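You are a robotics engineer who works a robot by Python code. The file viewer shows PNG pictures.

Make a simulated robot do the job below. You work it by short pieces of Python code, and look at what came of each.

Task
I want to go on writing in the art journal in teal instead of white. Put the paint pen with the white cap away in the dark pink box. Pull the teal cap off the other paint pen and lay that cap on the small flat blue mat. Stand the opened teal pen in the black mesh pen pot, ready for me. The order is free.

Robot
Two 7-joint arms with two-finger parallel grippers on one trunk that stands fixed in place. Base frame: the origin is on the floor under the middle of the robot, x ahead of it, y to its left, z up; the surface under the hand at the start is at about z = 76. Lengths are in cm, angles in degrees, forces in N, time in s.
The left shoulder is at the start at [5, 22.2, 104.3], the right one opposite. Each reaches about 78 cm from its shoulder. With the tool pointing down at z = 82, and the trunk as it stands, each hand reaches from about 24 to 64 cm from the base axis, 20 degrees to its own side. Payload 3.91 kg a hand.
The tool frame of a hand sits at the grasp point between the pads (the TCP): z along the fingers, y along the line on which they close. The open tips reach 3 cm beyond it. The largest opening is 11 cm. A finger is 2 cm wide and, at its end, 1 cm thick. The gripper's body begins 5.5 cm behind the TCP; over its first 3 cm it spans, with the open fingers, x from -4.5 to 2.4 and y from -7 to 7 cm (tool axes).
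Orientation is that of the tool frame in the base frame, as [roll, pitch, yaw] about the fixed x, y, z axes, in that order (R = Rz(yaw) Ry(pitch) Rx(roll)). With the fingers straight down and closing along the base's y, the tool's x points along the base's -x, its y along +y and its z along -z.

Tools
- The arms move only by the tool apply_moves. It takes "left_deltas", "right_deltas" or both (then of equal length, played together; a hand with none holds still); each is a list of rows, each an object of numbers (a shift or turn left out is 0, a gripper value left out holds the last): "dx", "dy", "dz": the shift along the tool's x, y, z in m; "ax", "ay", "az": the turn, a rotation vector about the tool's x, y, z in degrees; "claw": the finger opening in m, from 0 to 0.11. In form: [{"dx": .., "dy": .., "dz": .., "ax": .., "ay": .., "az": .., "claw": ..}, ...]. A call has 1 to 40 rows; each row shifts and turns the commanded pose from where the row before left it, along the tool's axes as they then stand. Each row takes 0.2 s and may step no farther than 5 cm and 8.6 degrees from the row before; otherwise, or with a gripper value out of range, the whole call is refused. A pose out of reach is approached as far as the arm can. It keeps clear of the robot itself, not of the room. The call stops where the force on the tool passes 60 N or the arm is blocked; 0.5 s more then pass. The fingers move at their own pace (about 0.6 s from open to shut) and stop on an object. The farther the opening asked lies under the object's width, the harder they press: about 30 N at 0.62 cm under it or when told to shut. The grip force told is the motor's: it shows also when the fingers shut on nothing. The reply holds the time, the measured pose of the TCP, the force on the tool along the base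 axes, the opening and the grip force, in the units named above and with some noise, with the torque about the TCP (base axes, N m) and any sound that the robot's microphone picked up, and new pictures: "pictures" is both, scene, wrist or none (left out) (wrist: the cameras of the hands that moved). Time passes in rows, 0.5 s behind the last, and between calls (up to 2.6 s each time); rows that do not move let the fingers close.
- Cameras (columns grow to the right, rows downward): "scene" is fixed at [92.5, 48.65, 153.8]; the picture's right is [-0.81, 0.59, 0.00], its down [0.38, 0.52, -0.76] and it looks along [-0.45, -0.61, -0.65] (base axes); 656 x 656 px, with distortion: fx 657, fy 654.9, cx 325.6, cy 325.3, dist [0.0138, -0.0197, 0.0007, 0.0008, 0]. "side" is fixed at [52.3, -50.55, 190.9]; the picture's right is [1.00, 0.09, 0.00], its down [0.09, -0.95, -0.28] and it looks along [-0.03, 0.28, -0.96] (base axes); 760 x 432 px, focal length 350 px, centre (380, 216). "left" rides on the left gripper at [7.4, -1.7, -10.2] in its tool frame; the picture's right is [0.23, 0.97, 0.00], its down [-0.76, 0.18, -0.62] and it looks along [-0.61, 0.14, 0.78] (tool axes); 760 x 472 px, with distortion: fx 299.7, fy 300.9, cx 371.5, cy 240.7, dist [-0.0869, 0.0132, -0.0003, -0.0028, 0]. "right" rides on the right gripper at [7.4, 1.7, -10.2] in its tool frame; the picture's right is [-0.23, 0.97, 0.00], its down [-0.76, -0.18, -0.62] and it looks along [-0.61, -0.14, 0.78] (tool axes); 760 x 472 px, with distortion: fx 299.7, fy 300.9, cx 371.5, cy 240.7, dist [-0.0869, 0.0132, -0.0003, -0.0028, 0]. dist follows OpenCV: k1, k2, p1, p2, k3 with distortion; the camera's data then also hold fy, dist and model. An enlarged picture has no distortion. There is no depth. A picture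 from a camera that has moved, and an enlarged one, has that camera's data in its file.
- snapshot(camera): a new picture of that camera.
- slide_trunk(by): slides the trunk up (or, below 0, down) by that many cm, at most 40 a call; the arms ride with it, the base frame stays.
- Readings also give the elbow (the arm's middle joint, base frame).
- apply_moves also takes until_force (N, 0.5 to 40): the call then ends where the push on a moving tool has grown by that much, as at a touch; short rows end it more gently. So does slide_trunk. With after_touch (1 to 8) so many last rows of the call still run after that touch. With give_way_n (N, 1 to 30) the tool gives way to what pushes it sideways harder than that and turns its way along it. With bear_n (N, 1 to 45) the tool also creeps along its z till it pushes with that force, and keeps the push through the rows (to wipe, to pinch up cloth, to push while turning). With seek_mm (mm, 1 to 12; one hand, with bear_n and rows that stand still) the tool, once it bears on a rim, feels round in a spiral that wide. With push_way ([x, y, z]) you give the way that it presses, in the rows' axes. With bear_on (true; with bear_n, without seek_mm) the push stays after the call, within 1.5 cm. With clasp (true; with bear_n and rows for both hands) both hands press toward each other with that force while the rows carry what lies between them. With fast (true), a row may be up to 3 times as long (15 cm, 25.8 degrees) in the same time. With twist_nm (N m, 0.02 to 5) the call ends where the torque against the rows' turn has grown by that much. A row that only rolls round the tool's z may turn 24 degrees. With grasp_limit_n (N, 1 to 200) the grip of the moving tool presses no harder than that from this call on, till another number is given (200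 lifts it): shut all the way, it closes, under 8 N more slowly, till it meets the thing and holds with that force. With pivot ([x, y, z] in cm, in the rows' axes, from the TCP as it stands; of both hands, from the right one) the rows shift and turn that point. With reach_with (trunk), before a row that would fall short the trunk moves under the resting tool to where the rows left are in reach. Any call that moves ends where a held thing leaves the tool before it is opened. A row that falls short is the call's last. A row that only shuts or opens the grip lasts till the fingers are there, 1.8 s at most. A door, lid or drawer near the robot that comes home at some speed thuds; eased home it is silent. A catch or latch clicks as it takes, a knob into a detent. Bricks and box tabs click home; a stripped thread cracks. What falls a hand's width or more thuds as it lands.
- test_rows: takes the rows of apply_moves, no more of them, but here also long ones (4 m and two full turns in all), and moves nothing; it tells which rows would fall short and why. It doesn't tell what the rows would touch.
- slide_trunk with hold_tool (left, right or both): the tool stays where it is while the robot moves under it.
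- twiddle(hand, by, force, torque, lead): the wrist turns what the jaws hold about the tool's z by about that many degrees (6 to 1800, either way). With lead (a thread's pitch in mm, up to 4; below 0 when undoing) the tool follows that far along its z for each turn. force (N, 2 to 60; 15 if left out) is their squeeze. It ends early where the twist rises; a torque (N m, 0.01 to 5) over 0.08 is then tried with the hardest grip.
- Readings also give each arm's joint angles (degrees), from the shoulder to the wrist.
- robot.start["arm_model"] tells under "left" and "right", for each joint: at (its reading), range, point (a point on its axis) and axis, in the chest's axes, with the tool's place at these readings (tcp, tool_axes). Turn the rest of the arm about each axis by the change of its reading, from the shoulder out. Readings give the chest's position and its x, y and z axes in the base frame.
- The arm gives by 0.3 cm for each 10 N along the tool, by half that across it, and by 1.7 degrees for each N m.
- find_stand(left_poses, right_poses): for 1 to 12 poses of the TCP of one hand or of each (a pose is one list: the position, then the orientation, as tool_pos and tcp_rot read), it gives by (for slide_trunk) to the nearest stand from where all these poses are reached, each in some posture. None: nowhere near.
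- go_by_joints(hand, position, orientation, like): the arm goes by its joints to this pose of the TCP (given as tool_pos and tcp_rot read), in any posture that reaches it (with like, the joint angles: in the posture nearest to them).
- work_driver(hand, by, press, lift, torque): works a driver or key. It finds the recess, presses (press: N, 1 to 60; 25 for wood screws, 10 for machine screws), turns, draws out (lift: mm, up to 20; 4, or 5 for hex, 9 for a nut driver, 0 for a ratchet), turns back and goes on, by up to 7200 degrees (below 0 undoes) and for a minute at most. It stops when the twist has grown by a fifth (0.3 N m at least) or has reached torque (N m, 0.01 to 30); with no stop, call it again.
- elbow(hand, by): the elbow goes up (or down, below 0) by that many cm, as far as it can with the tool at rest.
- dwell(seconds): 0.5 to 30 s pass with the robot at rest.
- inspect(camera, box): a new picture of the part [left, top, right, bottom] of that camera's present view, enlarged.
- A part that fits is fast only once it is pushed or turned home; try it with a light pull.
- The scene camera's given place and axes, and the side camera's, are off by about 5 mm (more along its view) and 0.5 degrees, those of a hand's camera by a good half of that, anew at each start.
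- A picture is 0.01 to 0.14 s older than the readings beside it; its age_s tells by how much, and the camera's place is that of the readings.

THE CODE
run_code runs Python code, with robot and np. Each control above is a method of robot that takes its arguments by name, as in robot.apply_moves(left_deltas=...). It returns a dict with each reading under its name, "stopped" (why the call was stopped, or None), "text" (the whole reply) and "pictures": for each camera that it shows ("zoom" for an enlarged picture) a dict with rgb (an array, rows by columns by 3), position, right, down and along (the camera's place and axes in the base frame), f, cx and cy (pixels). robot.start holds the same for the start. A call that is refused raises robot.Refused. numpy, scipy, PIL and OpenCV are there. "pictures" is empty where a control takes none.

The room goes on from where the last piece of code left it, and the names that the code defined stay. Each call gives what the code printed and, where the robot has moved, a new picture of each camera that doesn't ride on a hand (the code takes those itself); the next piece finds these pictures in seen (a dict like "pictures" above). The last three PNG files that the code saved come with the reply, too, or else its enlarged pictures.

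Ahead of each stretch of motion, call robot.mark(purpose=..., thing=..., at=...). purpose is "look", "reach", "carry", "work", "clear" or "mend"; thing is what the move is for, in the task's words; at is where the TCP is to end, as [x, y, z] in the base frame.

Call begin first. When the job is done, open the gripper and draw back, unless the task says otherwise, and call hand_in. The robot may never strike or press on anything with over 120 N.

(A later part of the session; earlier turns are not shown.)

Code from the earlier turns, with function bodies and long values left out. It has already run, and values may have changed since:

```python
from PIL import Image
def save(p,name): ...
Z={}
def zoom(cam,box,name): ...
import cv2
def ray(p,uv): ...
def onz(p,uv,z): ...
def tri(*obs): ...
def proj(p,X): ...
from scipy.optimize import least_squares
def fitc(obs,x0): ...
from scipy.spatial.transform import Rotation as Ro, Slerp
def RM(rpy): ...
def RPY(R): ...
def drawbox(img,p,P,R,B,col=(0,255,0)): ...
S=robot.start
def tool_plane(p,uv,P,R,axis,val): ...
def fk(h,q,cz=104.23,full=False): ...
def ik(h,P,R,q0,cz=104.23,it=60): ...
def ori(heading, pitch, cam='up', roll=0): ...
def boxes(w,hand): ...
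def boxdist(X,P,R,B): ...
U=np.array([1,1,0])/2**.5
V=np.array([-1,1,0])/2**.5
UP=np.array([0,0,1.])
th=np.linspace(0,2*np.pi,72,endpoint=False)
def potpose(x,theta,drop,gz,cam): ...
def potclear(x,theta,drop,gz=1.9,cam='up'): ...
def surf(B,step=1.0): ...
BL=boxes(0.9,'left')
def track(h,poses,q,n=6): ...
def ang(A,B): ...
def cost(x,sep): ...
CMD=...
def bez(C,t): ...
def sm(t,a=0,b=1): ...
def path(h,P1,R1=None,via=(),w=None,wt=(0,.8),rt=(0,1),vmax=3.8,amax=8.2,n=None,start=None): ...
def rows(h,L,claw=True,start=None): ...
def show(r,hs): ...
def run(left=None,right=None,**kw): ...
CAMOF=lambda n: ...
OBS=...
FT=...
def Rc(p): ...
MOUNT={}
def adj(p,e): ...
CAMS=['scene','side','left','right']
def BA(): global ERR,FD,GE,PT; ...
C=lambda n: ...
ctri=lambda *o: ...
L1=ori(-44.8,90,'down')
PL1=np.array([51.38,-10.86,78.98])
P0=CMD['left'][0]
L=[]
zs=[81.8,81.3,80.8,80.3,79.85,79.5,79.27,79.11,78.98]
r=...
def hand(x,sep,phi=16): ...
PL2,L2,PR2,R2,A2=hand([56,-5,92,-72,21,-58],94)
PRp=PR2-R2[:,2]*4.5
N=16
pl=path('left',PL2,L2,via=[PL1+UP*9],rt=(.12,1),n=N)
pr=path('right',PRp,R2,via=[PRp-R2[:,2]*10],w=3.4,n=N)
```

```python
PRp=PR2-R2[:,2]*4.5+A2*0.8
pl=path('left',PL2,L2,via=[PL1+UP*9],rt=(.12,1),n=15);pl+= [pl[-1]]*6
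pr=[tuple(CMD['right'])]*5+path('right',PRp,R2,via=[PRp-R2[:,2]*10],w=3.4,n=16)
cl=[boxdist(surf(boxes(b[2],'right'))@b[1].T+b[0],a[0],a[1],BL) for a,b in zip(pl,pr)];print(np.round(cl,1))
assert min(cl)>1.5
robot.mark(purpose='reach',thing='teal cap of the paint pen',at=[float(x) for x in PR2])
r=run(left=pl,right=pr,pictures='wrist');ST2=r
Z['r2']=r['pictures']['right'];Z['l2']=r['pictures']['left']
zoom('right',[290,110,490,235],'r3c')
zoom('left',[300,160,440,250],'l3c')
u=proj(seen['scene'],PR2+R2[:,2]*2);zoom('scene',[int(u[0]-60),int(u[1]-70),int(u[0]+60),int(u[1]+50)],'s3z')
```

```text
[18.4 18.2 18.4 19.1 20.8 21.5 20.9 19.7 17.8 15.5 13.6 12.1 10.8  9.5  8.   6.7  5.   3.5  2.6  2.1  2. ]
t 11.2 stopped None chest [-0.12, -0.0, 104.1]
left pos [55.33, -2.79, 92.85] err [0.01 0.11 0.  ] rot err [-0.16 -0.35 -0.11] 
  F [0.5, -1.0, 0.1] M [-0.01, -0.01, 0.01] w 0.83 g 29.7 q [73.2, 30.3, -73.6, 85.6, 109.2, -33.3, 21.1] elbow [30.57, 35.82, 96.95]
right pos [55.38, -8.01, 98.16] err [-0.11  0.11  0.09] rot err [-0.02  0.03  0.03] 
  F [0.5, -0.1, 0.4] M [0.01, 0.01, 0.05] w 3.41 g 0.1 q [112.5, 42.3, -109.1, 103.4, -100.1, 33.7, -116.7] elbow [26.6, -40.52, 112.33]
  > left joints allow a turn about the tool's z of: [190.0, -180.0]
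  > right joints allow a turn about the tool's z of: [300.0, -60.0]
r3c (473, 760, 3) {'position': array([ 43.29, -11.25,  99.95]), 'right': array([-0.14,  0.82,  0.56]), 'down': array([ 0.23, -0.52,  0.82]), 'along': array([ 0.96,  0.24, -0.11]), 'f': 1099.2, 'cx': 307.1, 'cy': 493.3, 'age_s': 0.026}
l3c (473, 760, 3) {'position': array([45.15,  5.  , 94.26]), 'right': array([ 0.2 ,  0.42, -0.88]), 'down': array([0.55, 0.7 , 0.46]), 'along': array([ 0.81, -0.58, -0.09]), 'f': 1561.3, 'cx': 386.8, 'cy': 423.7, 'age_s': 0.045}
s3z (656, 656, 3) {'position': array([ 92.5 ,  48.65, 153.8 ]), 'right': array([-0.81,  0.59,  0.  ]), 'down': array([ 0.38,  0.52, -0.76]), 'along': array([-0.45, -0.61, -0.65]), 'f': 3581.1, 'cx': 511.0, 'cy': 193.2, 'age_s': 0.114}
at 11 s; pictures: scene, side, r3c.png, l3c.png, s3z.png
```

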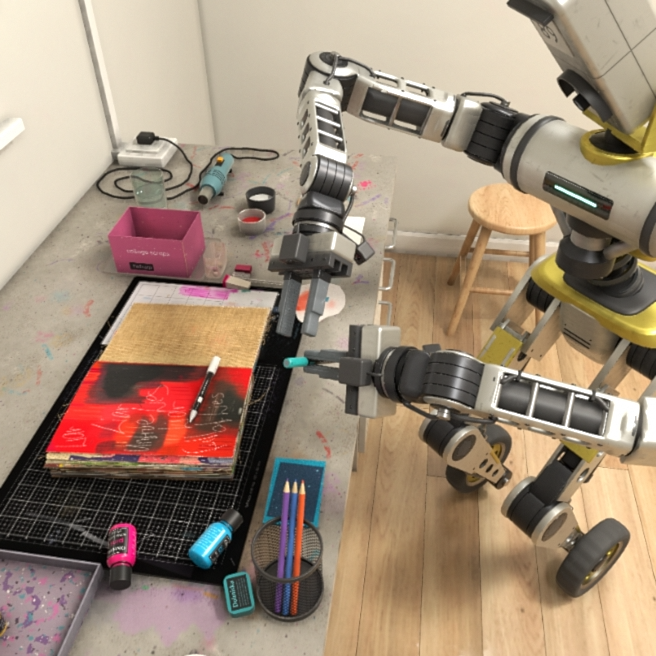

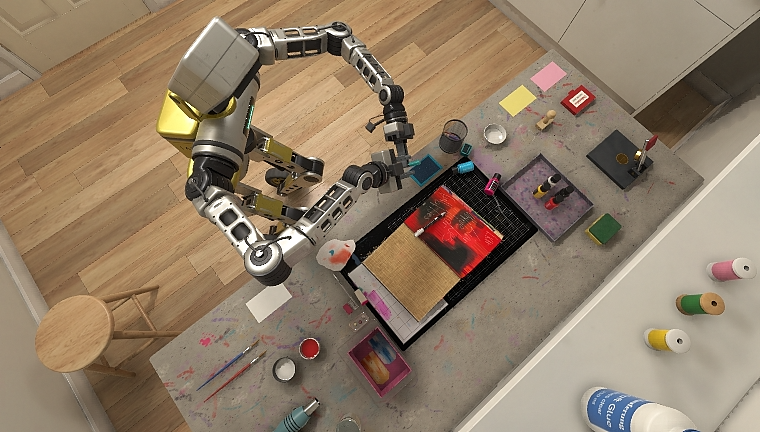

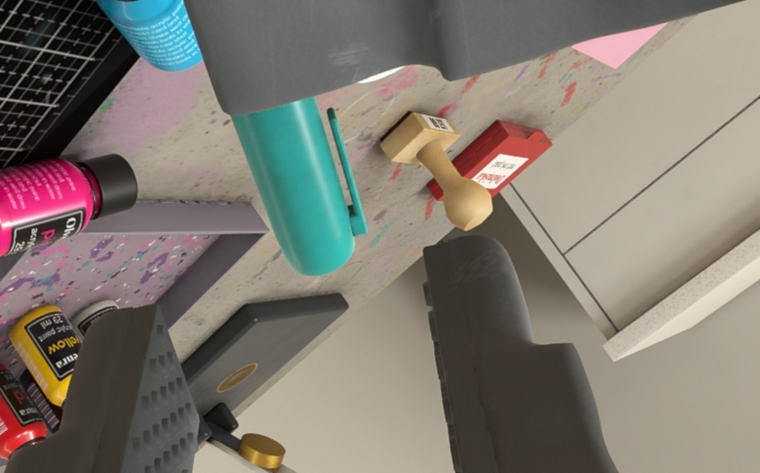

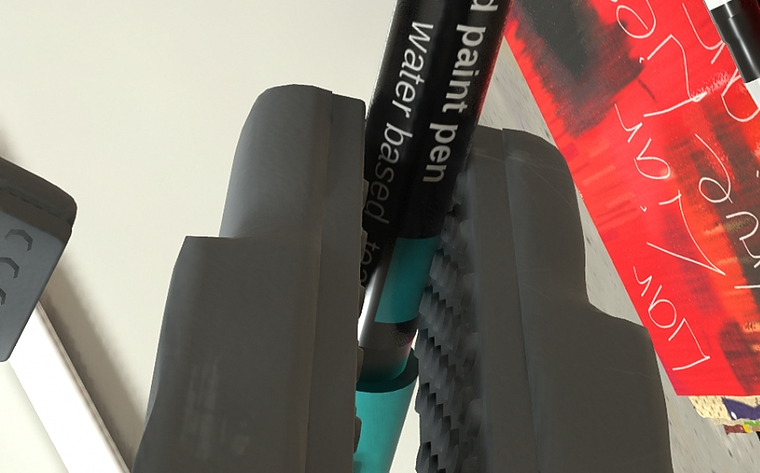

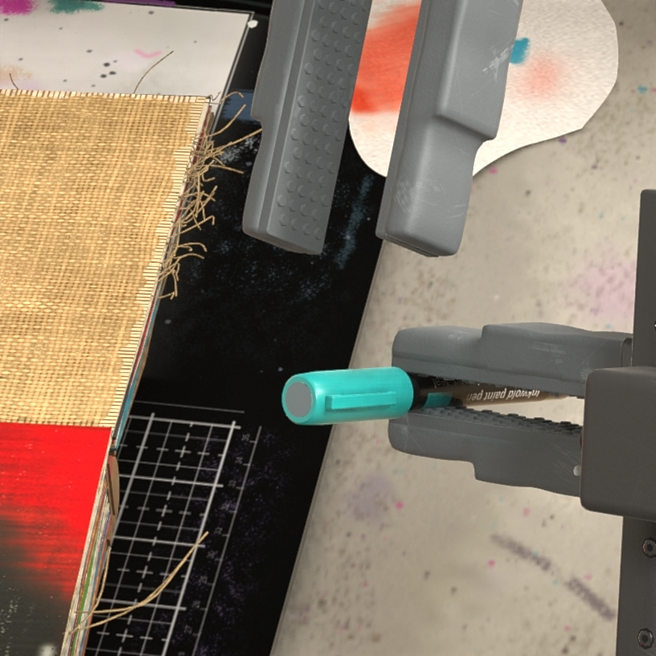

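```python
def meas(r,h):return np.array(r[h+'_tool_pos']),RM(r[h+'_tcp_rot'])
Pl,Rl=meas(ST2,'left');Pr,Rr=meas(ST2,'right')
e,res=ctri(('r3c',(321,250)),('s3z',(298,399)));print('cap end',e,res,'in left',Rl.T@(e-Pl),'in planned right',R2.T@(e-PR2))
c,res=ctri(('r3c',(331,109)),('s3z',(396,398)));print('clip end',c,res,'in left',Rl.T@(c-Pl),'in planned right',R2.T@(c-PR2))
def drawcyl(img,p,a,b,rad,col=(255,0,0)):
    d=(b-a)/np.linalg.norm(b-a);e1=np.cross(d,[.1,.2,1]);e1/=np.linalg.norm(e1);e2=np.cross(d,e1)
    for c in (a,b):
        pts=np.array([proj(p,c+rad*(np.cos(t)*e1+np.sin(t)*e2)) for t in np.linspace(0,2*np.pi,40)])
        cv2.polylines(img,[pts.round().astype(np.int32)],True,col,1,cv2.LINE_AA)
for n in ('r3c','s3z'):
    img=np.ascontiguousarray(Z[n]['rgb']).astype(np.uint8).copy()
    drawbox(img,C(n),Pl,Rl,boxes(.9,'left')[0:4:2]);drawbox(img,C(n),Pr,Rr,boxes(3.5,'right')[0:4:2])
    drawcyl(img,C(n),Pl+Rl@[-1.3,0,2.34],Pl+Rl@[-4.7,0,2.28],.65)
    drawbox(img,C(n),PR2,R2,boxes(3.5,'right')[0:4:2],(255,255,0))
    Image.fromarray(img).save('o_'+n+'.png')
```

```text
cap end [60.2  -4.38 94.53] [0.04, 0.04] in left [-4.9  -0.07  2.24] in planned right [-1.52  0.24  2.65]
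clip end [57.72 -3.95 93.49] [0.05, 0.05] in left [-2.28 -0.06  1.5 ] in planned right [1.02 0.97 1.98]
at 11 s; pictures: o_r3c.png, o_s3z.png
```

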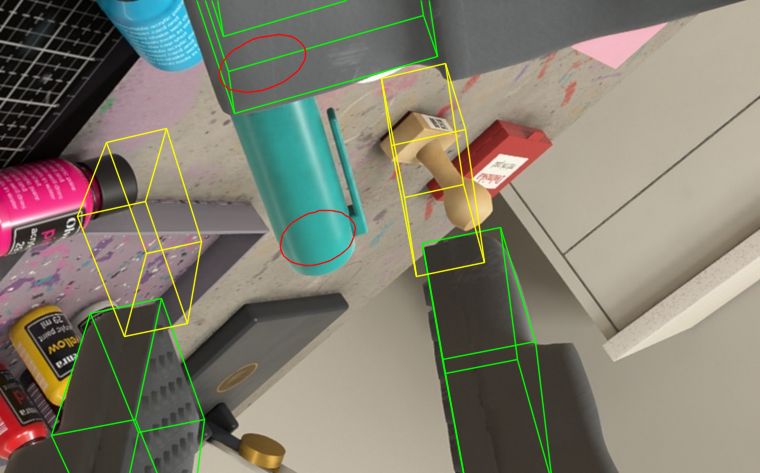

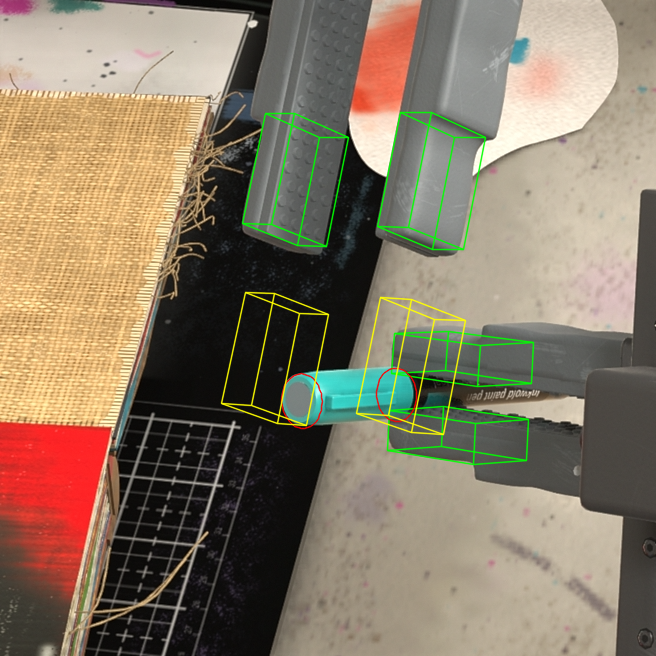

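```python
PR2b=PR2+R2@[0,0.22,0.06]
r=run(right=path('right',PR2b,R2,n=6));ST3=r
Pl,Rl=meas(r,'left');Pr,Rr=meas(r,'right')
print('cap mid in right',Rr.T@(Pl+Rl@[-3.3,-.05,2.27]-Pr), r['left_ft_force'])
zoom('right',[290,130,490,255],'r4c')
u=proj(seen['scene'],PR2+R2[:,2]*2);zoom('scene',[int(u[0]-60),int(u[1]-70),int(u[0]+60),int(u[1]+50)],'s4z')
```

```text
t 12.9 stopped None chest [-0.13, 0.01, 104.12]
right pos [57.13, -5.49, 95.11] err [-0.39  0.15  0.08] rot err [ 0.05 -0.01  0.09] 
  F [0.1, 0.7, 0.1] M [-0.02, -0.01, 0.0] w 3.41 g 0.2 q [108.8, 36.5, -111.0, 98.7, -105.8, 30.2, -111.8] elbow [29.16, -38.23, 111.24]
  > right joints allow a turn about the tool's z of: [340.0, -100.0]
cap mid in right [-0.21 -0.28  2.36] [-0.4, 0.6, -0.1]
r4c (473, 760, 3) {'position': array([45.04, -8.83, 96.91]), 'right': array([-0.14,  0.82,  0.56]), 'down': array([ 0.23, -0.52,  0.82]), 'along': array([ 0.96,  0.24, -0.11]), 'f': 1107.6, 'cx': 306.9, 'cy': 418.8, 'age_s': 0.046}
s4z (656, 656, 3) {'position': array([ 92.5 ,  48.65, 153.8 ]), 'right': array([-0.81,  0.59,  0.  ]), 'down': array([ 0.38,  0.52, -0.76]), 'along': array([-0.45, -0.61, -0.65]), 'f': 3581.1, 'cx': 511.0, 'cy': 193.2, 'age_s': 0.101}
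at 13 s; pictures: scene, side, r4c.png, s4z.png
```

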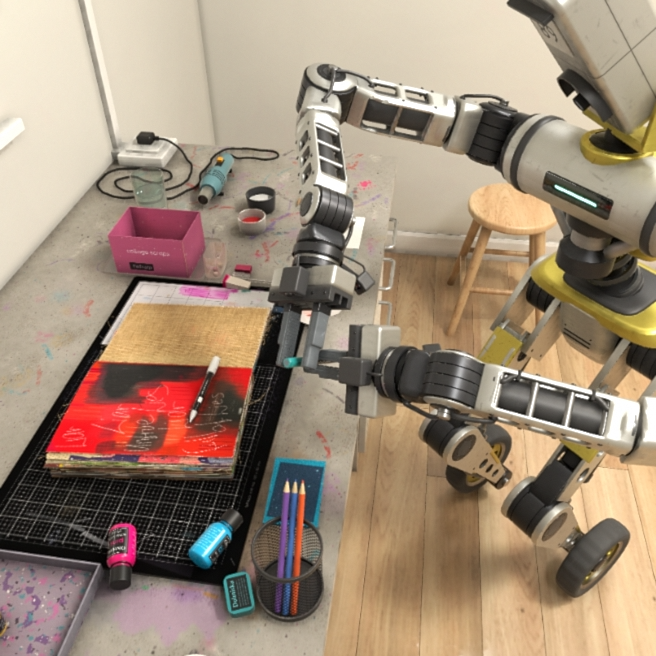

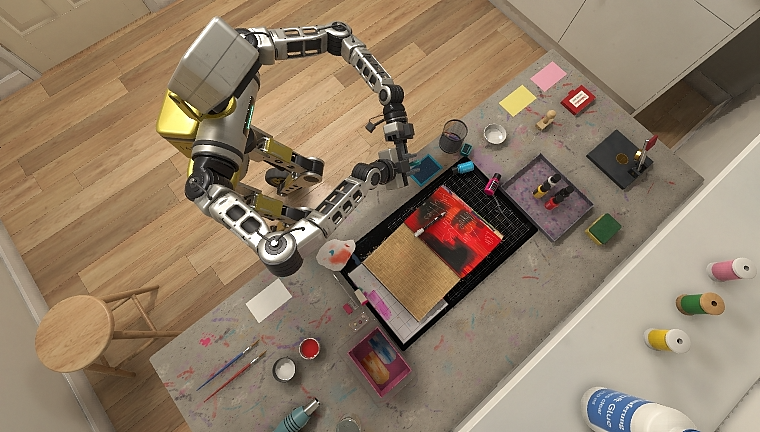

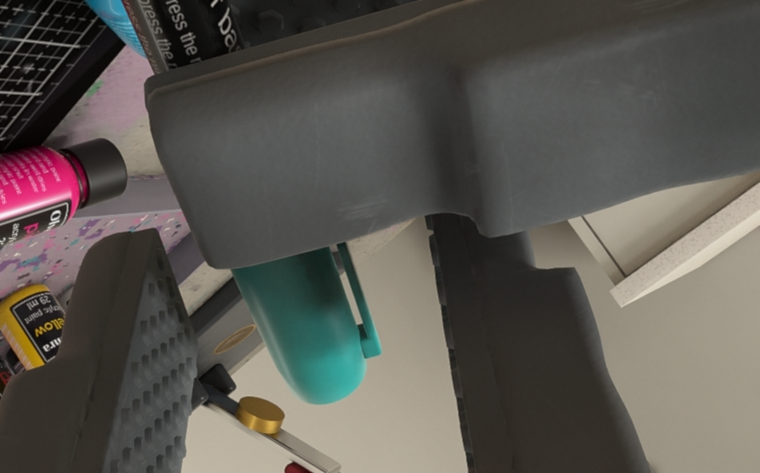

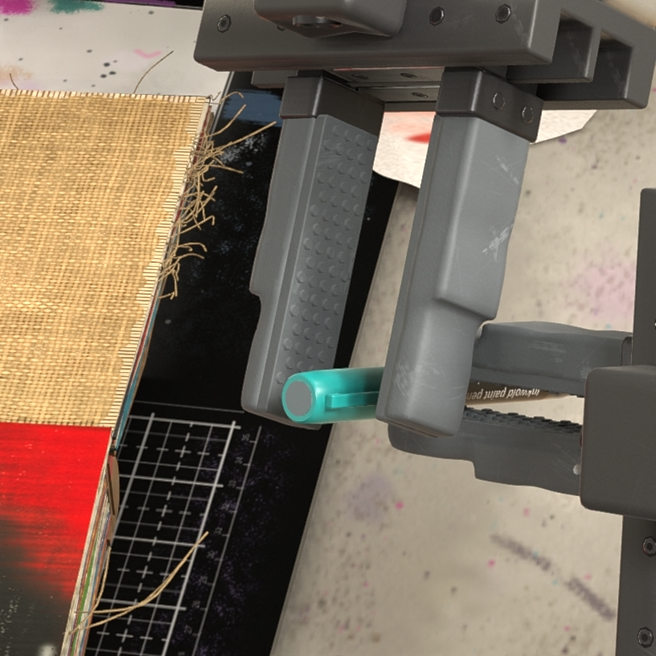

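```python
e,res=ctri(('r4c',(326,377)),('s4z',(297,398)));print('cap end in right',Rr.T@(e-Pr),res)
P0=CMD['right'][0];d=R2@[-0.2,-0.17,0.2]
r=run(right=[(P0+d*.6,R2,2.8),(P0+d,R2,2.2),(P0+d,R2,1.6),(P0+d,R2,0.),(P0+d,R2,0.)]);ST4=r
show(r,['left'])
Pl,Rl=meas(r,'left');Pr,Rr=meas(r,'right')
print('cap mid in right',Rr.T@(Pl+Rl@[-3.3,-.05,2.27]-Pr))
zoom('right',[290,130,490,255],'r5c')
zoom('left',[300,160,440,250],'l5c')
zoom('scene',[int(u[0]-60),int(u[1]-70),int(u[0]+60),int(u[1]+50)],'s5z')
```

```text
cap end in right [-1.9  -0.2   2.78] [0.08, 0.08]
t 14.2 stopped None chest [-0.12, -0.0, 104.12]
right pos [57.57, -5.55, 95.0] err [-0.27  0.15  0.02] rot err [-0.09  0.07 -0.03] 
  F [-1.2, 1.6, 1.2] M [0.03, -0.04, 0.13] w 1.36 g 29.8 q [108.6, 36.1, -110.9, 97.4, -104.2, 29.8, -113.9] elbow [29.38, -38.2, 111.47]
  > right joints allow a turn about the tool's z of: [340.0, -90.0]
t 14.2 stopped None chest [-0.12, -0.0, 104.12]
left pos [55.35, -2.84, 92.82] err [ 0.03  0.06 -0.03] rot err [-0.21 -0.03 -0.18] 
  F [1.9, -1.0, -1.3] M [-0.01, 0.08, -0.1] w 0.82 g 30.0 q [73.1, 30.1, -73.5, 85.3, 109.3, -33.6, 20.9] elbow [30.66, 35.78, 97.05]
  > right joints allow a turn about the tool's z of: [340.0, -90.0]
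cap mid in right [ 0.05 -0.15  2.07]
r5c (473, 760, 3) {'position': array([45.5 , -8.93, 96.83]), 'right': array([-0.14,  0.82,  0.56]), 'down': array([ 0.23, -0.52,  0.82]), 'along': array([ 0.96,  0.25, -0.11]), 'f': 1107.6, 'cx': 306.9, 'cy': 418.8, 'age_s': 0.033}
l5c (473, 760, 3) {'position': array([45.26,  4.75, 94.33]), 'right': array([ 0.2 ,  0.42, -0.88]), 'down': array([0.55, 0.7 , 0.46]), 'along': array([ 0.81, -0.58, -0.09]), 'f': 1561.3, 'cx': 386.8, 'cy': 423.7, 'age_s': 0.019}
s5z (656, 656, 3) {'position': array([ 92.5 ,  48.65, 153.8 ]), 'right': array([-0.81,  0.59,  0.  ]), 'down': array([ 0.38,  0.52, -0.76]), 'along': array([-0.45, -0.61, -0.65]), 'f': 3581.1, 'cx': 511.0, 'cy': 193.2, 'age_s': 0.054}
at 14 s; pictures: scene, side, r5c.png, l5c.png, s5z.png
```

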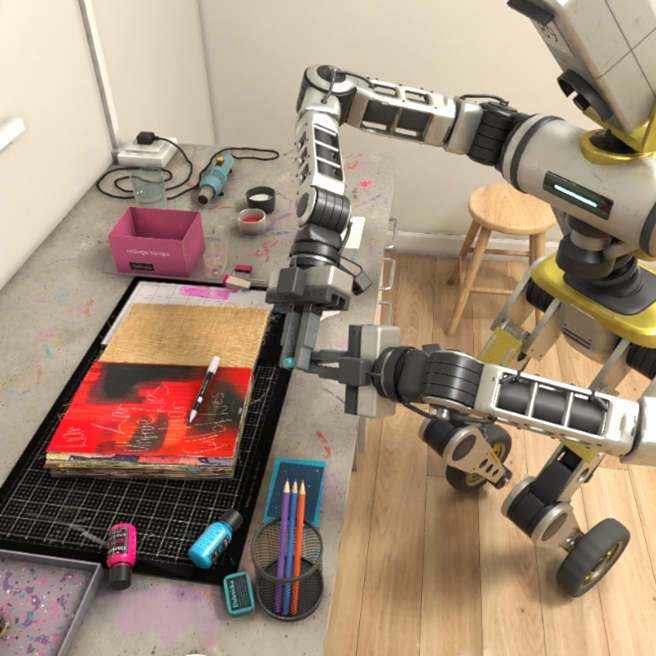

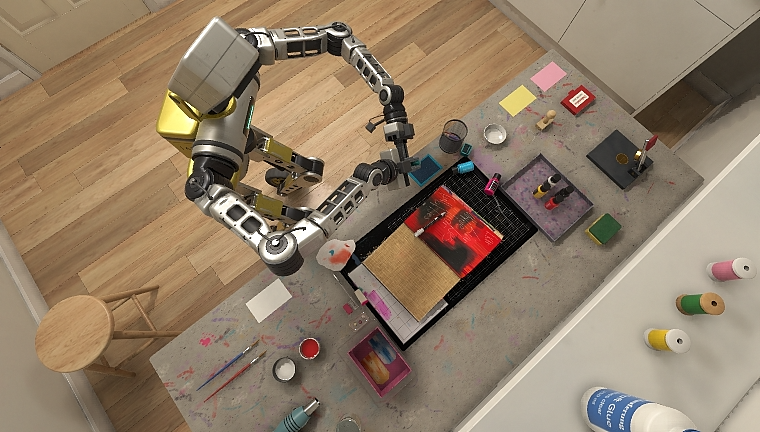

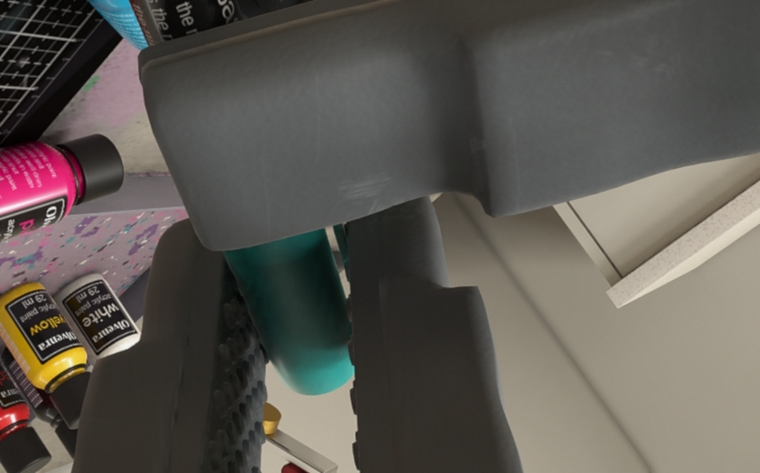

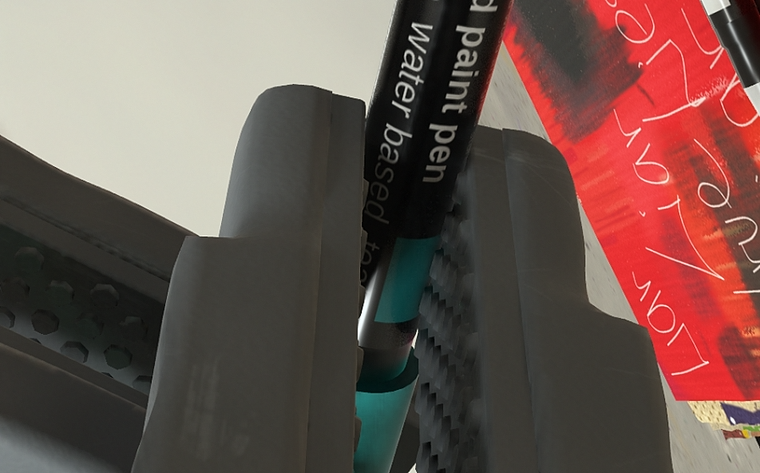

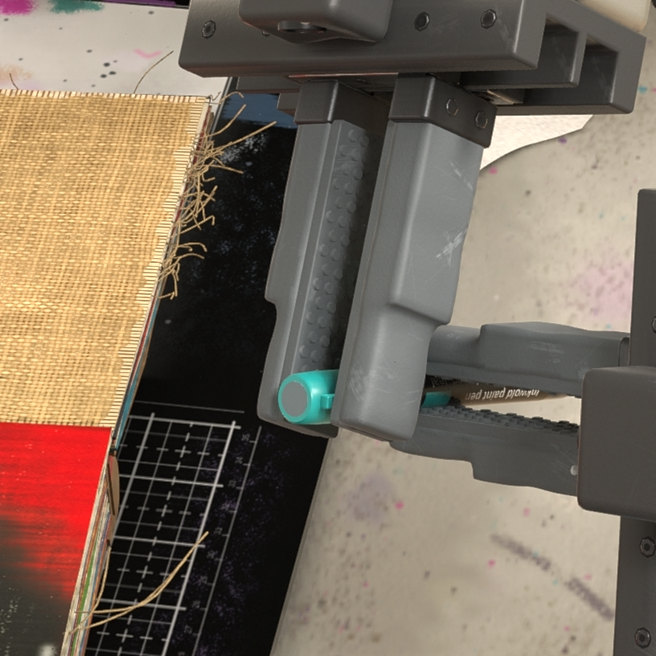

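```python
P0=CMD['right'][0]
ax=-Rl[:,0]
L=[(P0+ax*s,R2,0.) for s in (0.2,0.5,0.8,1.1,1.4,1.8,2.3,3.0,3.8,4.6,5.0)]
cl=[boxdist(surf(boxes(1.4,'right')[4:])@b[1].T+b[0],Pl,Rl,BL) for b in L];print(np.round(cl,1))
assert min(cl)>1.5
robot.mark(purpose='work',thing='teal cap, pulled off the paint pen',at=[float(x) for x in L[-1][0]])
r=run(right=L);ST5=r
show(r,['left'])
zoom('right',[270,70,510,255],'r6c')
zoom('left',[300,160,440,250],'l6c')
zoom('scene',[int(u[0]-60),int(u[1]-70),int(u[0]+60),int(u[1]+50)],'s6z')
```

```text
[2.5 2.5 2.5 2.5 2.5 2.5 2.5 2.5 2.6 2.8 3.1]
t 16.9 stopped None chest [-0.12, -0.0, 104.12]
right pos [62.21, -5.26, 97.45] err [0.04 0.02 0.01] rot err [0.05 0.07 0.15] 
  F [-0.9, -0.2, -0.7] M [-0.02, 0.0, 0.03] w 1.35 g 30.5 q [106.7, 30.6, -106.8, 83.3, -89.6, 31.9, -130.4] elbow [30.68, -35.73, 111.43]
  > right joints allow a turn about the tool's z of: [350.0, -40.0]
  > heard: pop
t 16.9 stopped None chest [-0.12, -0.0, 104.12]
left pos [55.34, -2.82, 92.83] err [ 0.02  0.08 -0.02] rot err [-0.11 -0.23 -0.16] 
  F [0.0, -0.4, 0.4] M [-0.02, 0.01, 0.0] w 0.82 g 30.7 q [73.1, 30.2, -73.6, 85.5, 109.2, -33.3, 21.1] elbow [30.54, 35.66, 97.01]
  > right joints allow a turn about the tool's z of: [350.0, -40.0]
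  > heard: pop
r6c (473, 760, 3) {'position': array([50.17, -8.53, 99.22]), 'right': array([-0.14,  0.82,  0.56]), 'down': array([ 0.23, -0.52,  0.82]), 'along': array([ 0.96,  0.24, -0.11]), 'f': 732.6, 'cx': 329.2, 'cy': 437.0, 'age_s': 0.022}
l6c (473, 760, 3) {'position': array([45.19,  4.91, 94.22]), 'right': array([ 0.2 ,  0.42, -0.88]), 'down': array([0.55, 0.7 , 0.46]), 'along': array([ 0.81, -0.58, -0.09]), 'f': 1561.3, 'cx': 386.8, 'cy': 423.7, 'age_s': 0.041}
s6z (656, 656, 3) {'position': array([ 92.5 ,  48.65, 153.8 ]), 'right': array([-0.81,  0.59,  0.  ]), 'down': array([ 0.38,  0.52, -0.76]), 'along': array([-0.45, -0.61, -0.65]), 'f': 3581.1, 'cx': 511.0, 'cy': 193.2, 'age_s': 0.11}
at 17 s; pictures: scene, side, r6c.png, l6c.png, s6z.png
```

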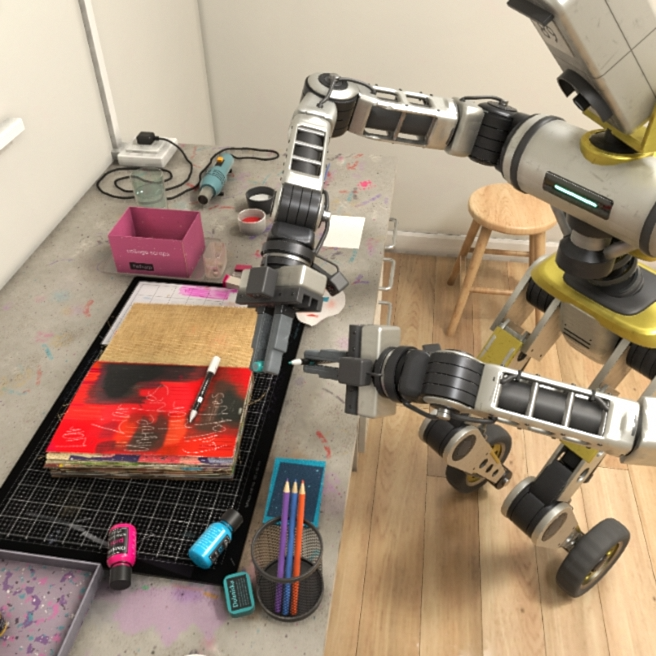

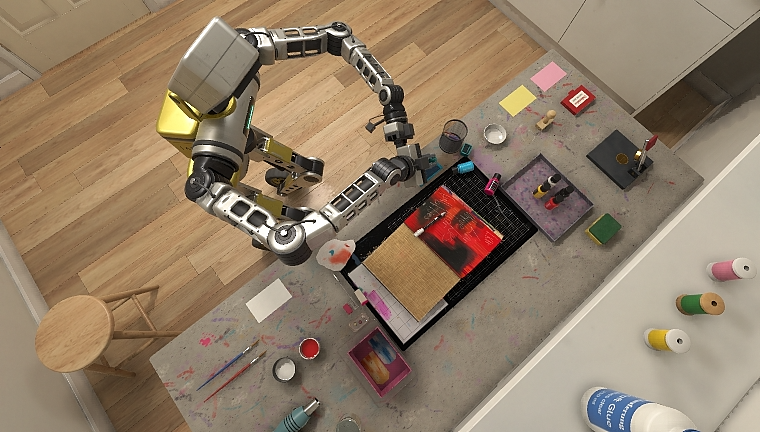

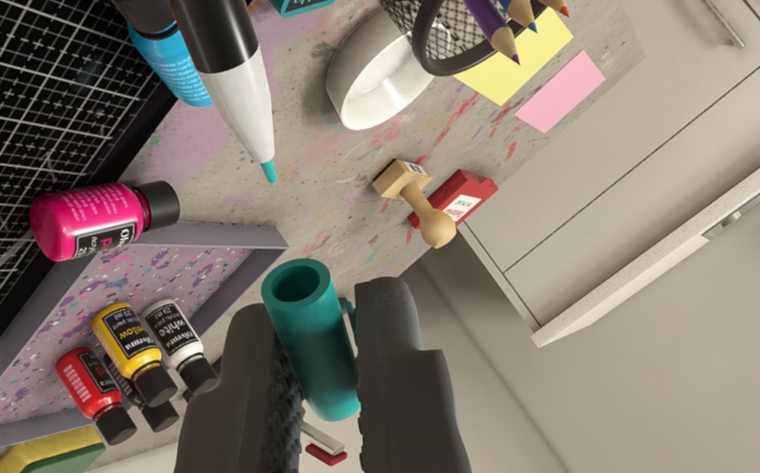

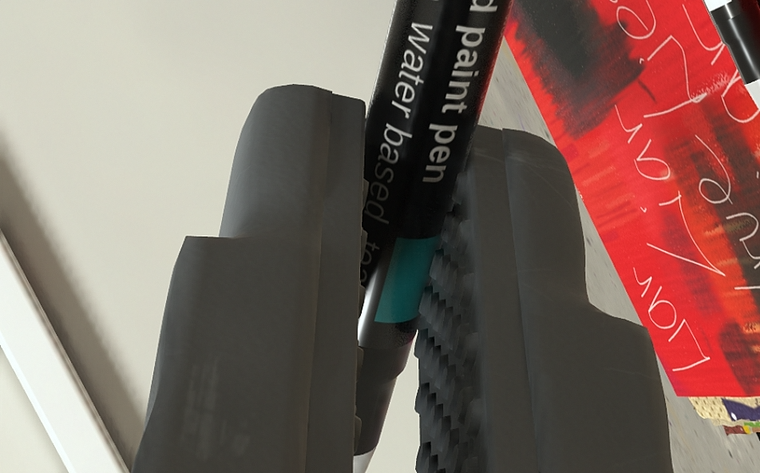

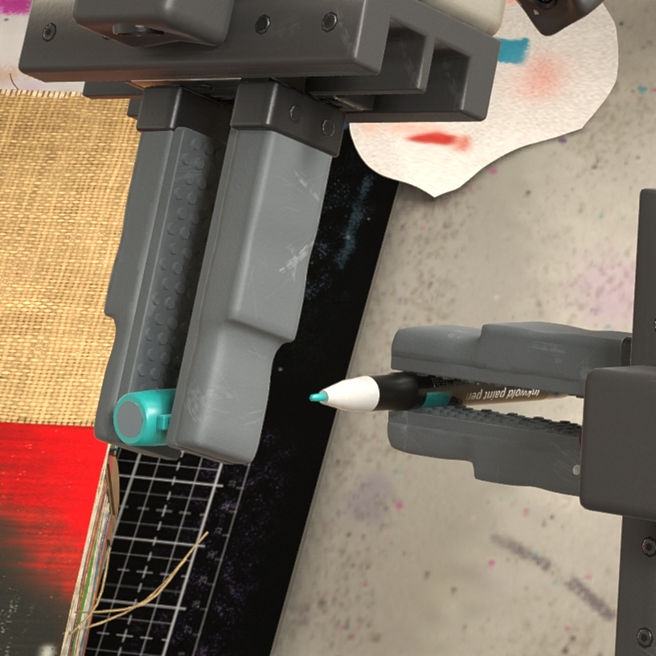

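```python
Pl,Rl=meas(ST5,'left');Pr,Rr=meas(ST5,'right')
n_,res=ctri(('r6c',(274,182)),('s6z',(311,398)));NIB=Rl.T@(n_-Pl);print('nib in left',NIB,res)
e,res=ctri(('r6c',(334,402)),('s6z',(128,418)));print('cap end in right',Rr.T@(e-Pr),res)
print('cap mouth in right',tool_plane(C('r6c'),(296,283),Pr,Rr,1,-.12),tool_plane(C('r6c'),(296,283),Pr,Rr,0,1.9))
P1m,R1m=np.array([51.38,-10.76,79.05]),L1@Ro.from_rotvec(np.radians([.3,.2,0])).as_matrix()
print('tail in left',R1m.T@(PT['tail']-P1m))
def fitc(obs,x0):
    f=lambda x:[np.linalg.norm(onz(C(n),uv,x[2])[:2]-x[:2])-x[3] for n,L in obs for uv in L]
    s=least_squares(f,x0);return s.x.round(2),np.abs(s.fun).max()
print('rim outer',fitc([('s_pot',[(180,375),(437,370),(310,489),(290,252),(214,290),(410,302),(405,448),(215,453)]),('d_pot',[(408,49),(477,110),(344,104),(415,170),(460,68),(365,62)]),('l_pot',[(440,333),(516,390),(369,393),(442,438)])],[72,13,85,4]))
print('foot',ctri(('s_pot',(331,598)),('l_pot',(470,311))))
ims=[]
for n in ('s_pot','d_pot','l_pot'):
    img=np.ascontiguousarray(Z[n]['rgb']).astype(np.uint8).copy()
    drawcyl(img,C(n),np.array([72.1,13.05,76.1]),np.array([72.1,13.05,85.55]),4.0)
    Image.fromarray(img).save('o_'+n+'.png')
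```

```text
nib in left [-4.47 -0.1   2.28] [0.1, 0.1]
cap end in right [-1.42 -0.19  2.57] [0.11, 0.11]
cap mouth in right [ 2.02 -0.12  1.16] [ 1.9  -0.16  1.41]
tail in left [ 7.19 -0.12  2.5 ]
rim outer (array([72.06, 13.01, 85.53,  4.19]), np.float64(0.29857105006355145))
foot (array([73.59, 15.84, 76.64]), [0.08, 0.08])
at 17 s; pictures: o_s_pot.png, o_d_pot.png, o_l_pot.png
```

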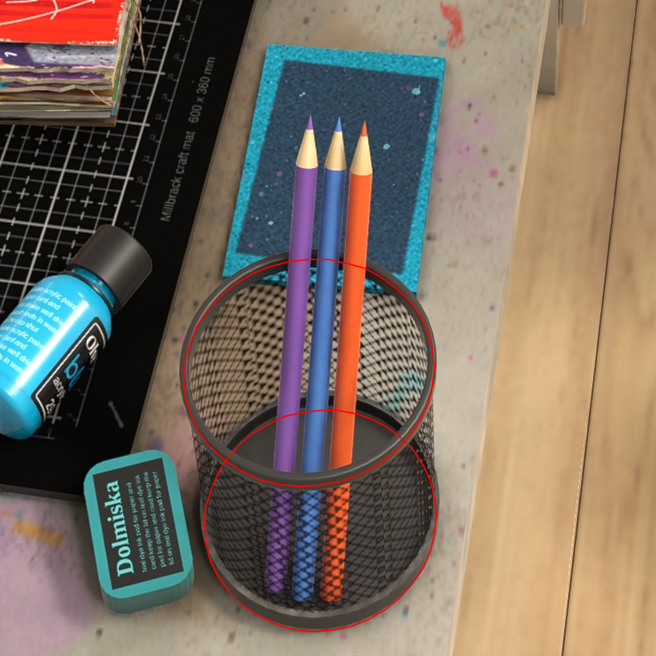

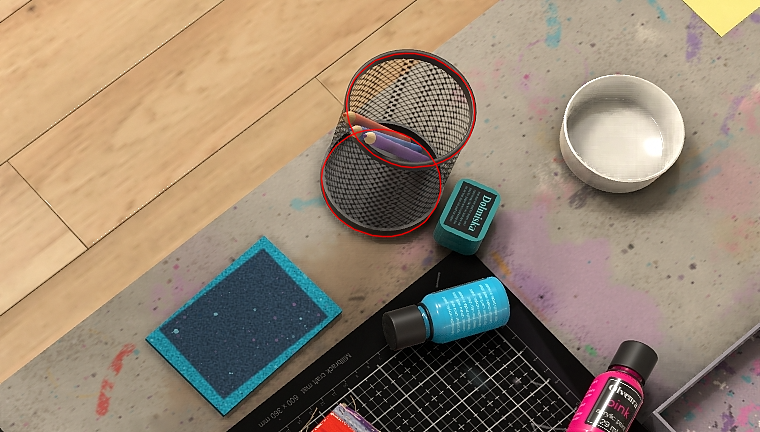

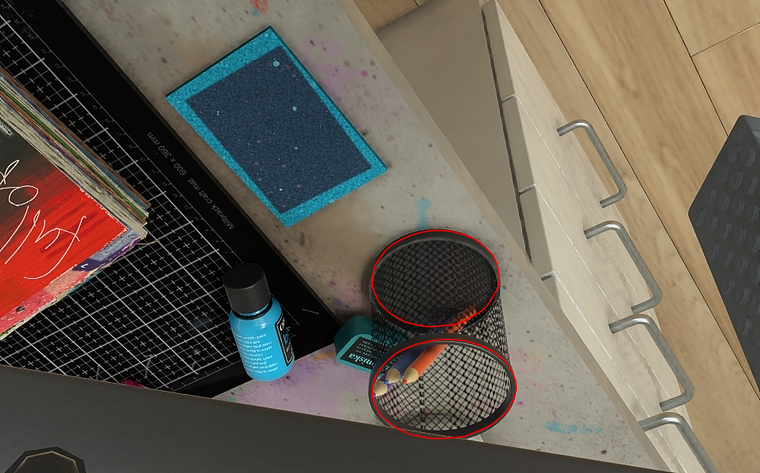

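```python
POT=np.array([72.03,13.0,0])
pencils=[((74.8,14.6,76.7),(68.46,8.03,90.43)),((74.25,15.25,76.7),(67.67,8.5,90.2)),((73.6,15.85,76.7),(67.18,9.28,90.44))]
PX=np.vstack([np.linspace(a,b,50) for a,b in pencils])
RIM=np.vstack([np.c_[POT[0]+r_*np.cos(th),POT[1]+r_*np.sin(th),np.full(72,z)] for z,r_ in ((85.45,4.0),(84.8,4.0),(83,4.1),(81,4.1),(79,4.1),(77,4.1))])
TL=np.array([7.25,-.05,2.5]);NB=np.array([-4.47,-.05,2.28]);GL=np.array([0,-.05,2.36])
L3=Ro.from_rotvec(-V*np.radians(4)).as_matrix()@ori(-45,0,'down')
a3=L3@(NB-TL);a3/=np.linalg.norm(a3);print('axis',a3@U,a3@V)
G4=POT+2.6*V+0.1*U+UP*87.05;PL4=G4-L3@GL;PL3=PL4+UP*7.6
def pcl(L,w=.9):
    for P,R,_ in L:
        pen=np.linspace(TL,NB,24)@R.T+P;B=boxes(w,'left')
        yield [np.linalg.norm(pen[:,None]-PX,axis=2).min()-.9,np.linalg.norm(pen[:,None]-RIM,axis=2).min()-.7,boxdist(PX,P,R,B)-.4,boxdist(RIM,P,R,B)-.2,boxdist(np.vstack([surf(B)@R.T+P,pen]),CMD['right'][0],CMD['right'][1],boxes(1.4,'right'))]
pl=path('left',PL3,L3,via=[[54,9,96],[62,17,96.5]],vmax=3.0)
cl=np.array(list(pcl(pl)));print(cl)
print(np.array(list(pcl([(PL4+UP*k,L3,0) for k in (6,4,2,0)],1.6))))
assert cl[:,[0,2,4]].min()>2 and cl[:,1].min()>1
robot.mark(purpose='carry',thing='opened teal pen into the black mesh pen pot',at=[float(x) for x in PL4])
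r=run(left=pl,pictures='wrist');ST6=r
Z['l7']=r['pictures']['left'];save(Z['l7'],'l7.png')
zoom('scene',[220,440,400,620],'s7z')
zoom('side',[405,90,495,165],'d7z')
```

```text
axis -0.06974418719538866 0.018768024771714492
[[14.56 18.58  9.41 13.01  2.87]
 [13.67 17.92  9.11 12.8   2.71]
 [12.36 16.95  8.98 12.62  3.54]
 [10.96 15.9   9.47 12.7   5.76]
 [ 9.81 14.71  9.12 12.92  8.01]
 [ 8.67 13.12  7.62 12.11  9.5 ]
 [ 7.38 11.1   6.47 10.68 11.07]
 [ 5.99  8.69  5.61  9.58 12.57]
 [ 4.78  6.1   5.5   8.84 13.96]
 [ 4.04  3.69  5.31  8.45 15.21]
 [ 3.22  1.92  5.1   8.32 16.11]
 [ 3.06  1.52  5.25  8.18 16.64]
 [ 3.21  1.68  5.43  7.99 16.91]
 [ 3.29  1.75  5.51  7.85 16.99]]
[[ 2.48  0.81  4.35  6.27 16.91]
 [ 1.56  0.77  3.3   4.28 17.39]
 [ 0.86  0.75  2.29  2.28 17.98]
 [ 0.7   0.73  1.41  0.29 18.72]]
t 20.0 stopped None chest [-0.12, 0.01, 104.11]
left pos [68.7, 16.77, 94.76] err [0.07 0.16 0.11] rot err [-0.3  -0.09 -0.2 ] 
  F [0.1, 0.8, 0.4] M [-0.01, -0.02, -0.01] w 0.82 g 30.2 q [54.6, 30.5, -38.3, 64.3, 119.5, -31.3, -71.7] elbow [27.19, 36.43, 90.12]
  > left joints allow a turn about the tool's z of: [100.0, -270.0]
s7z (656, 656, 3) {'position': array([ 92.5 ,  48.65, 153.8 ]), 'right': array([-0.81,  0.59,  0.  ]), 'down': array([ 0.38,  0.52, -0.76]), 'along': array([-0.45, -0.61, -0.65]), 'f': 2396.0, 'cx': 384.8, 'cy': -419.2, 'age_s': 0.067}
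d7z (432, 760, 3) {'position': array([ 52.3 , -50.55, 190.9 ]), 'right': array([1.  , 0.09, 0.  ]), 'down': array([ 0.09, -0.95, -0.28]), 'along': array([-0.03,  0.28, -0.96]), 'f': 2019.0, 'cx': -23.2, 'cy': 725.8, 'age_s': 0.055}
at 20 s; pictures: scene, side, l7.png, s7z.png, d7z.png
```

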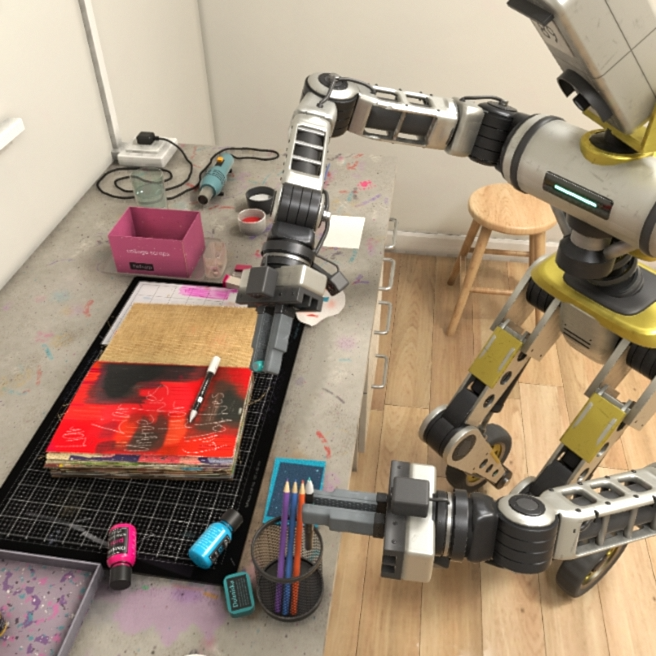

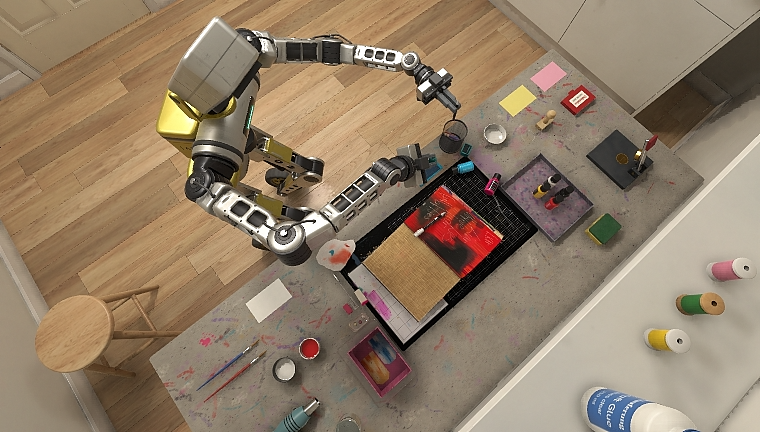

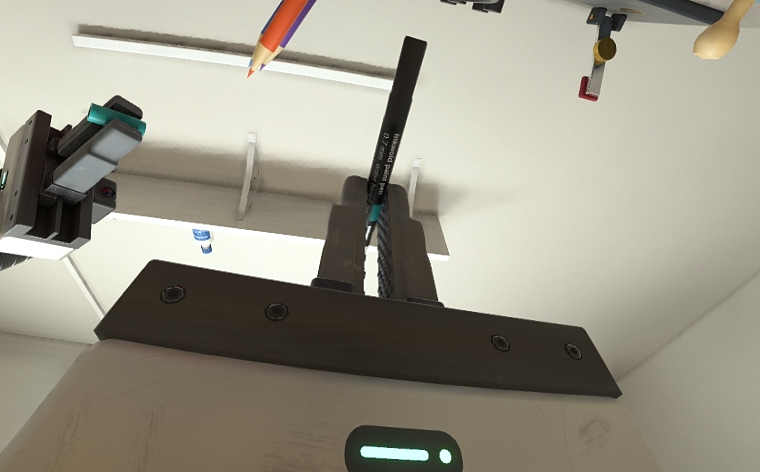

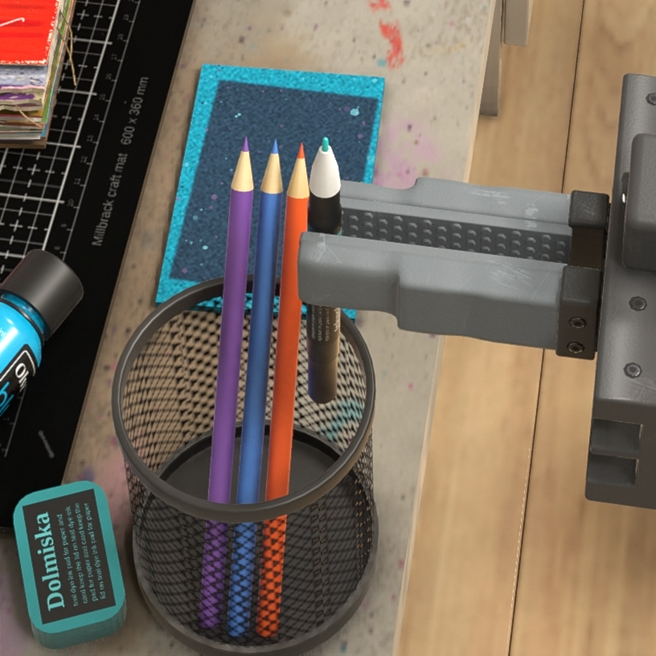

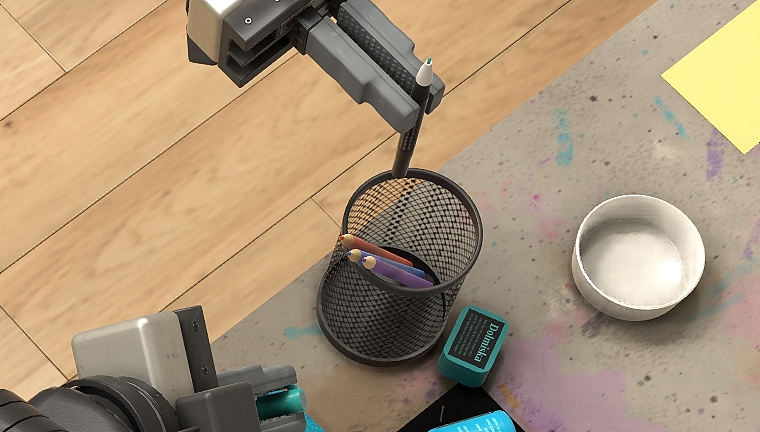

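```python
Pl,Rl=meas(ST6,'left')
t_,res=ctri(('s7z',(322,392)),('d7z',(399,171)));uv=lambda X:np.array([(X-POT)@U,(X-POT)@V,X[2]])
print('tail seen',uv(t_),res,'model',uv(Pl+Rl@TL))
n_,res=ctri(('s7z',(325,139)),('d7z',(429,59)));print('nib seen',uv(n_),res,'model',uv(Pl+Rl@NB))
print('orange tip',uv(ctri(('s7z',(302,142)),('d7z',(340,238)),('l7',(248,79)))[0]))
assert abs(uv(t_)[1]-2.5)<0.45 and abs(uv(t_)[0]-0.6)<0.6
L=[(PL3-UP*k,L3,0.) for k in list(np.arange(.5,6.6,.5))+[6.9,7.2,7.42,7.6]]
r=run(left=L,until_force=3,pictures='wrist');ST7=r
Z['l8']=r['pictures']['left'];save(Z['l8'],'l8.png')
zoom('scene',[220,460,400,640],'s8z')
zoom('side',[405,90,495,165],'d8z')
```

```text
tail seen [ 0.91  2.67 87.84] [0.04, 0.04] model [ 0.75  2.51 87.53]
nib seen [ 0.06  2.86 99.2 ] [0.06, 0.06] model [-0.02  2.75 99.22]
orange tip [-6.05  0.82 90.31]
t 23.7 stopped None chest [-0.11, -0.0, 104.11]
left pos [68.72, 16.74, 87.07] err [0.09 0.13 0.02] rot err [-0.   -0.06 -0.2 ] 
  F [-0.2, 1.0, 1.1] M [-0.02, -0.01, 0.02] w 0.82 g 30.4 q [47.5, 23.7, -30.0, 55.6, 122.3, -36.3, -87.6] elbow [26.36, 33.32, 86.82]
  > left joints allow a turn about the tool's z of: [90.0, -280.0]
s8z (656, 656, 3) {'position': array([ 92.5 ,  48.65, 153.8 ]), 'right': array([-0.81,  0.59,  0.  ]), 'down': array([ 0.38,  0.52, -0.76]), 'along': array([-0.45, -0.61, -0.65]), 'f': 2396.0, 'cx': 385.0, 'cy': -492.1, 'age_s': 0.108}
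d8z (432, 760, 3) {'position': array([ 52.3 , -50.55, 190.9 ]), 'right': array([1.  , 0.09, 0.  ]), 'down': array([ 0.09, -0.95, -0.28]), 'along': array([-0.03,  0.28, -0.96]), 'f': 2019.0, 'cx': -23.2, 'cy': 725.8, 'age_s': 0.097}
at 24 s; pictures: scene, side, l8.png, s8z.png, d8z.png
```

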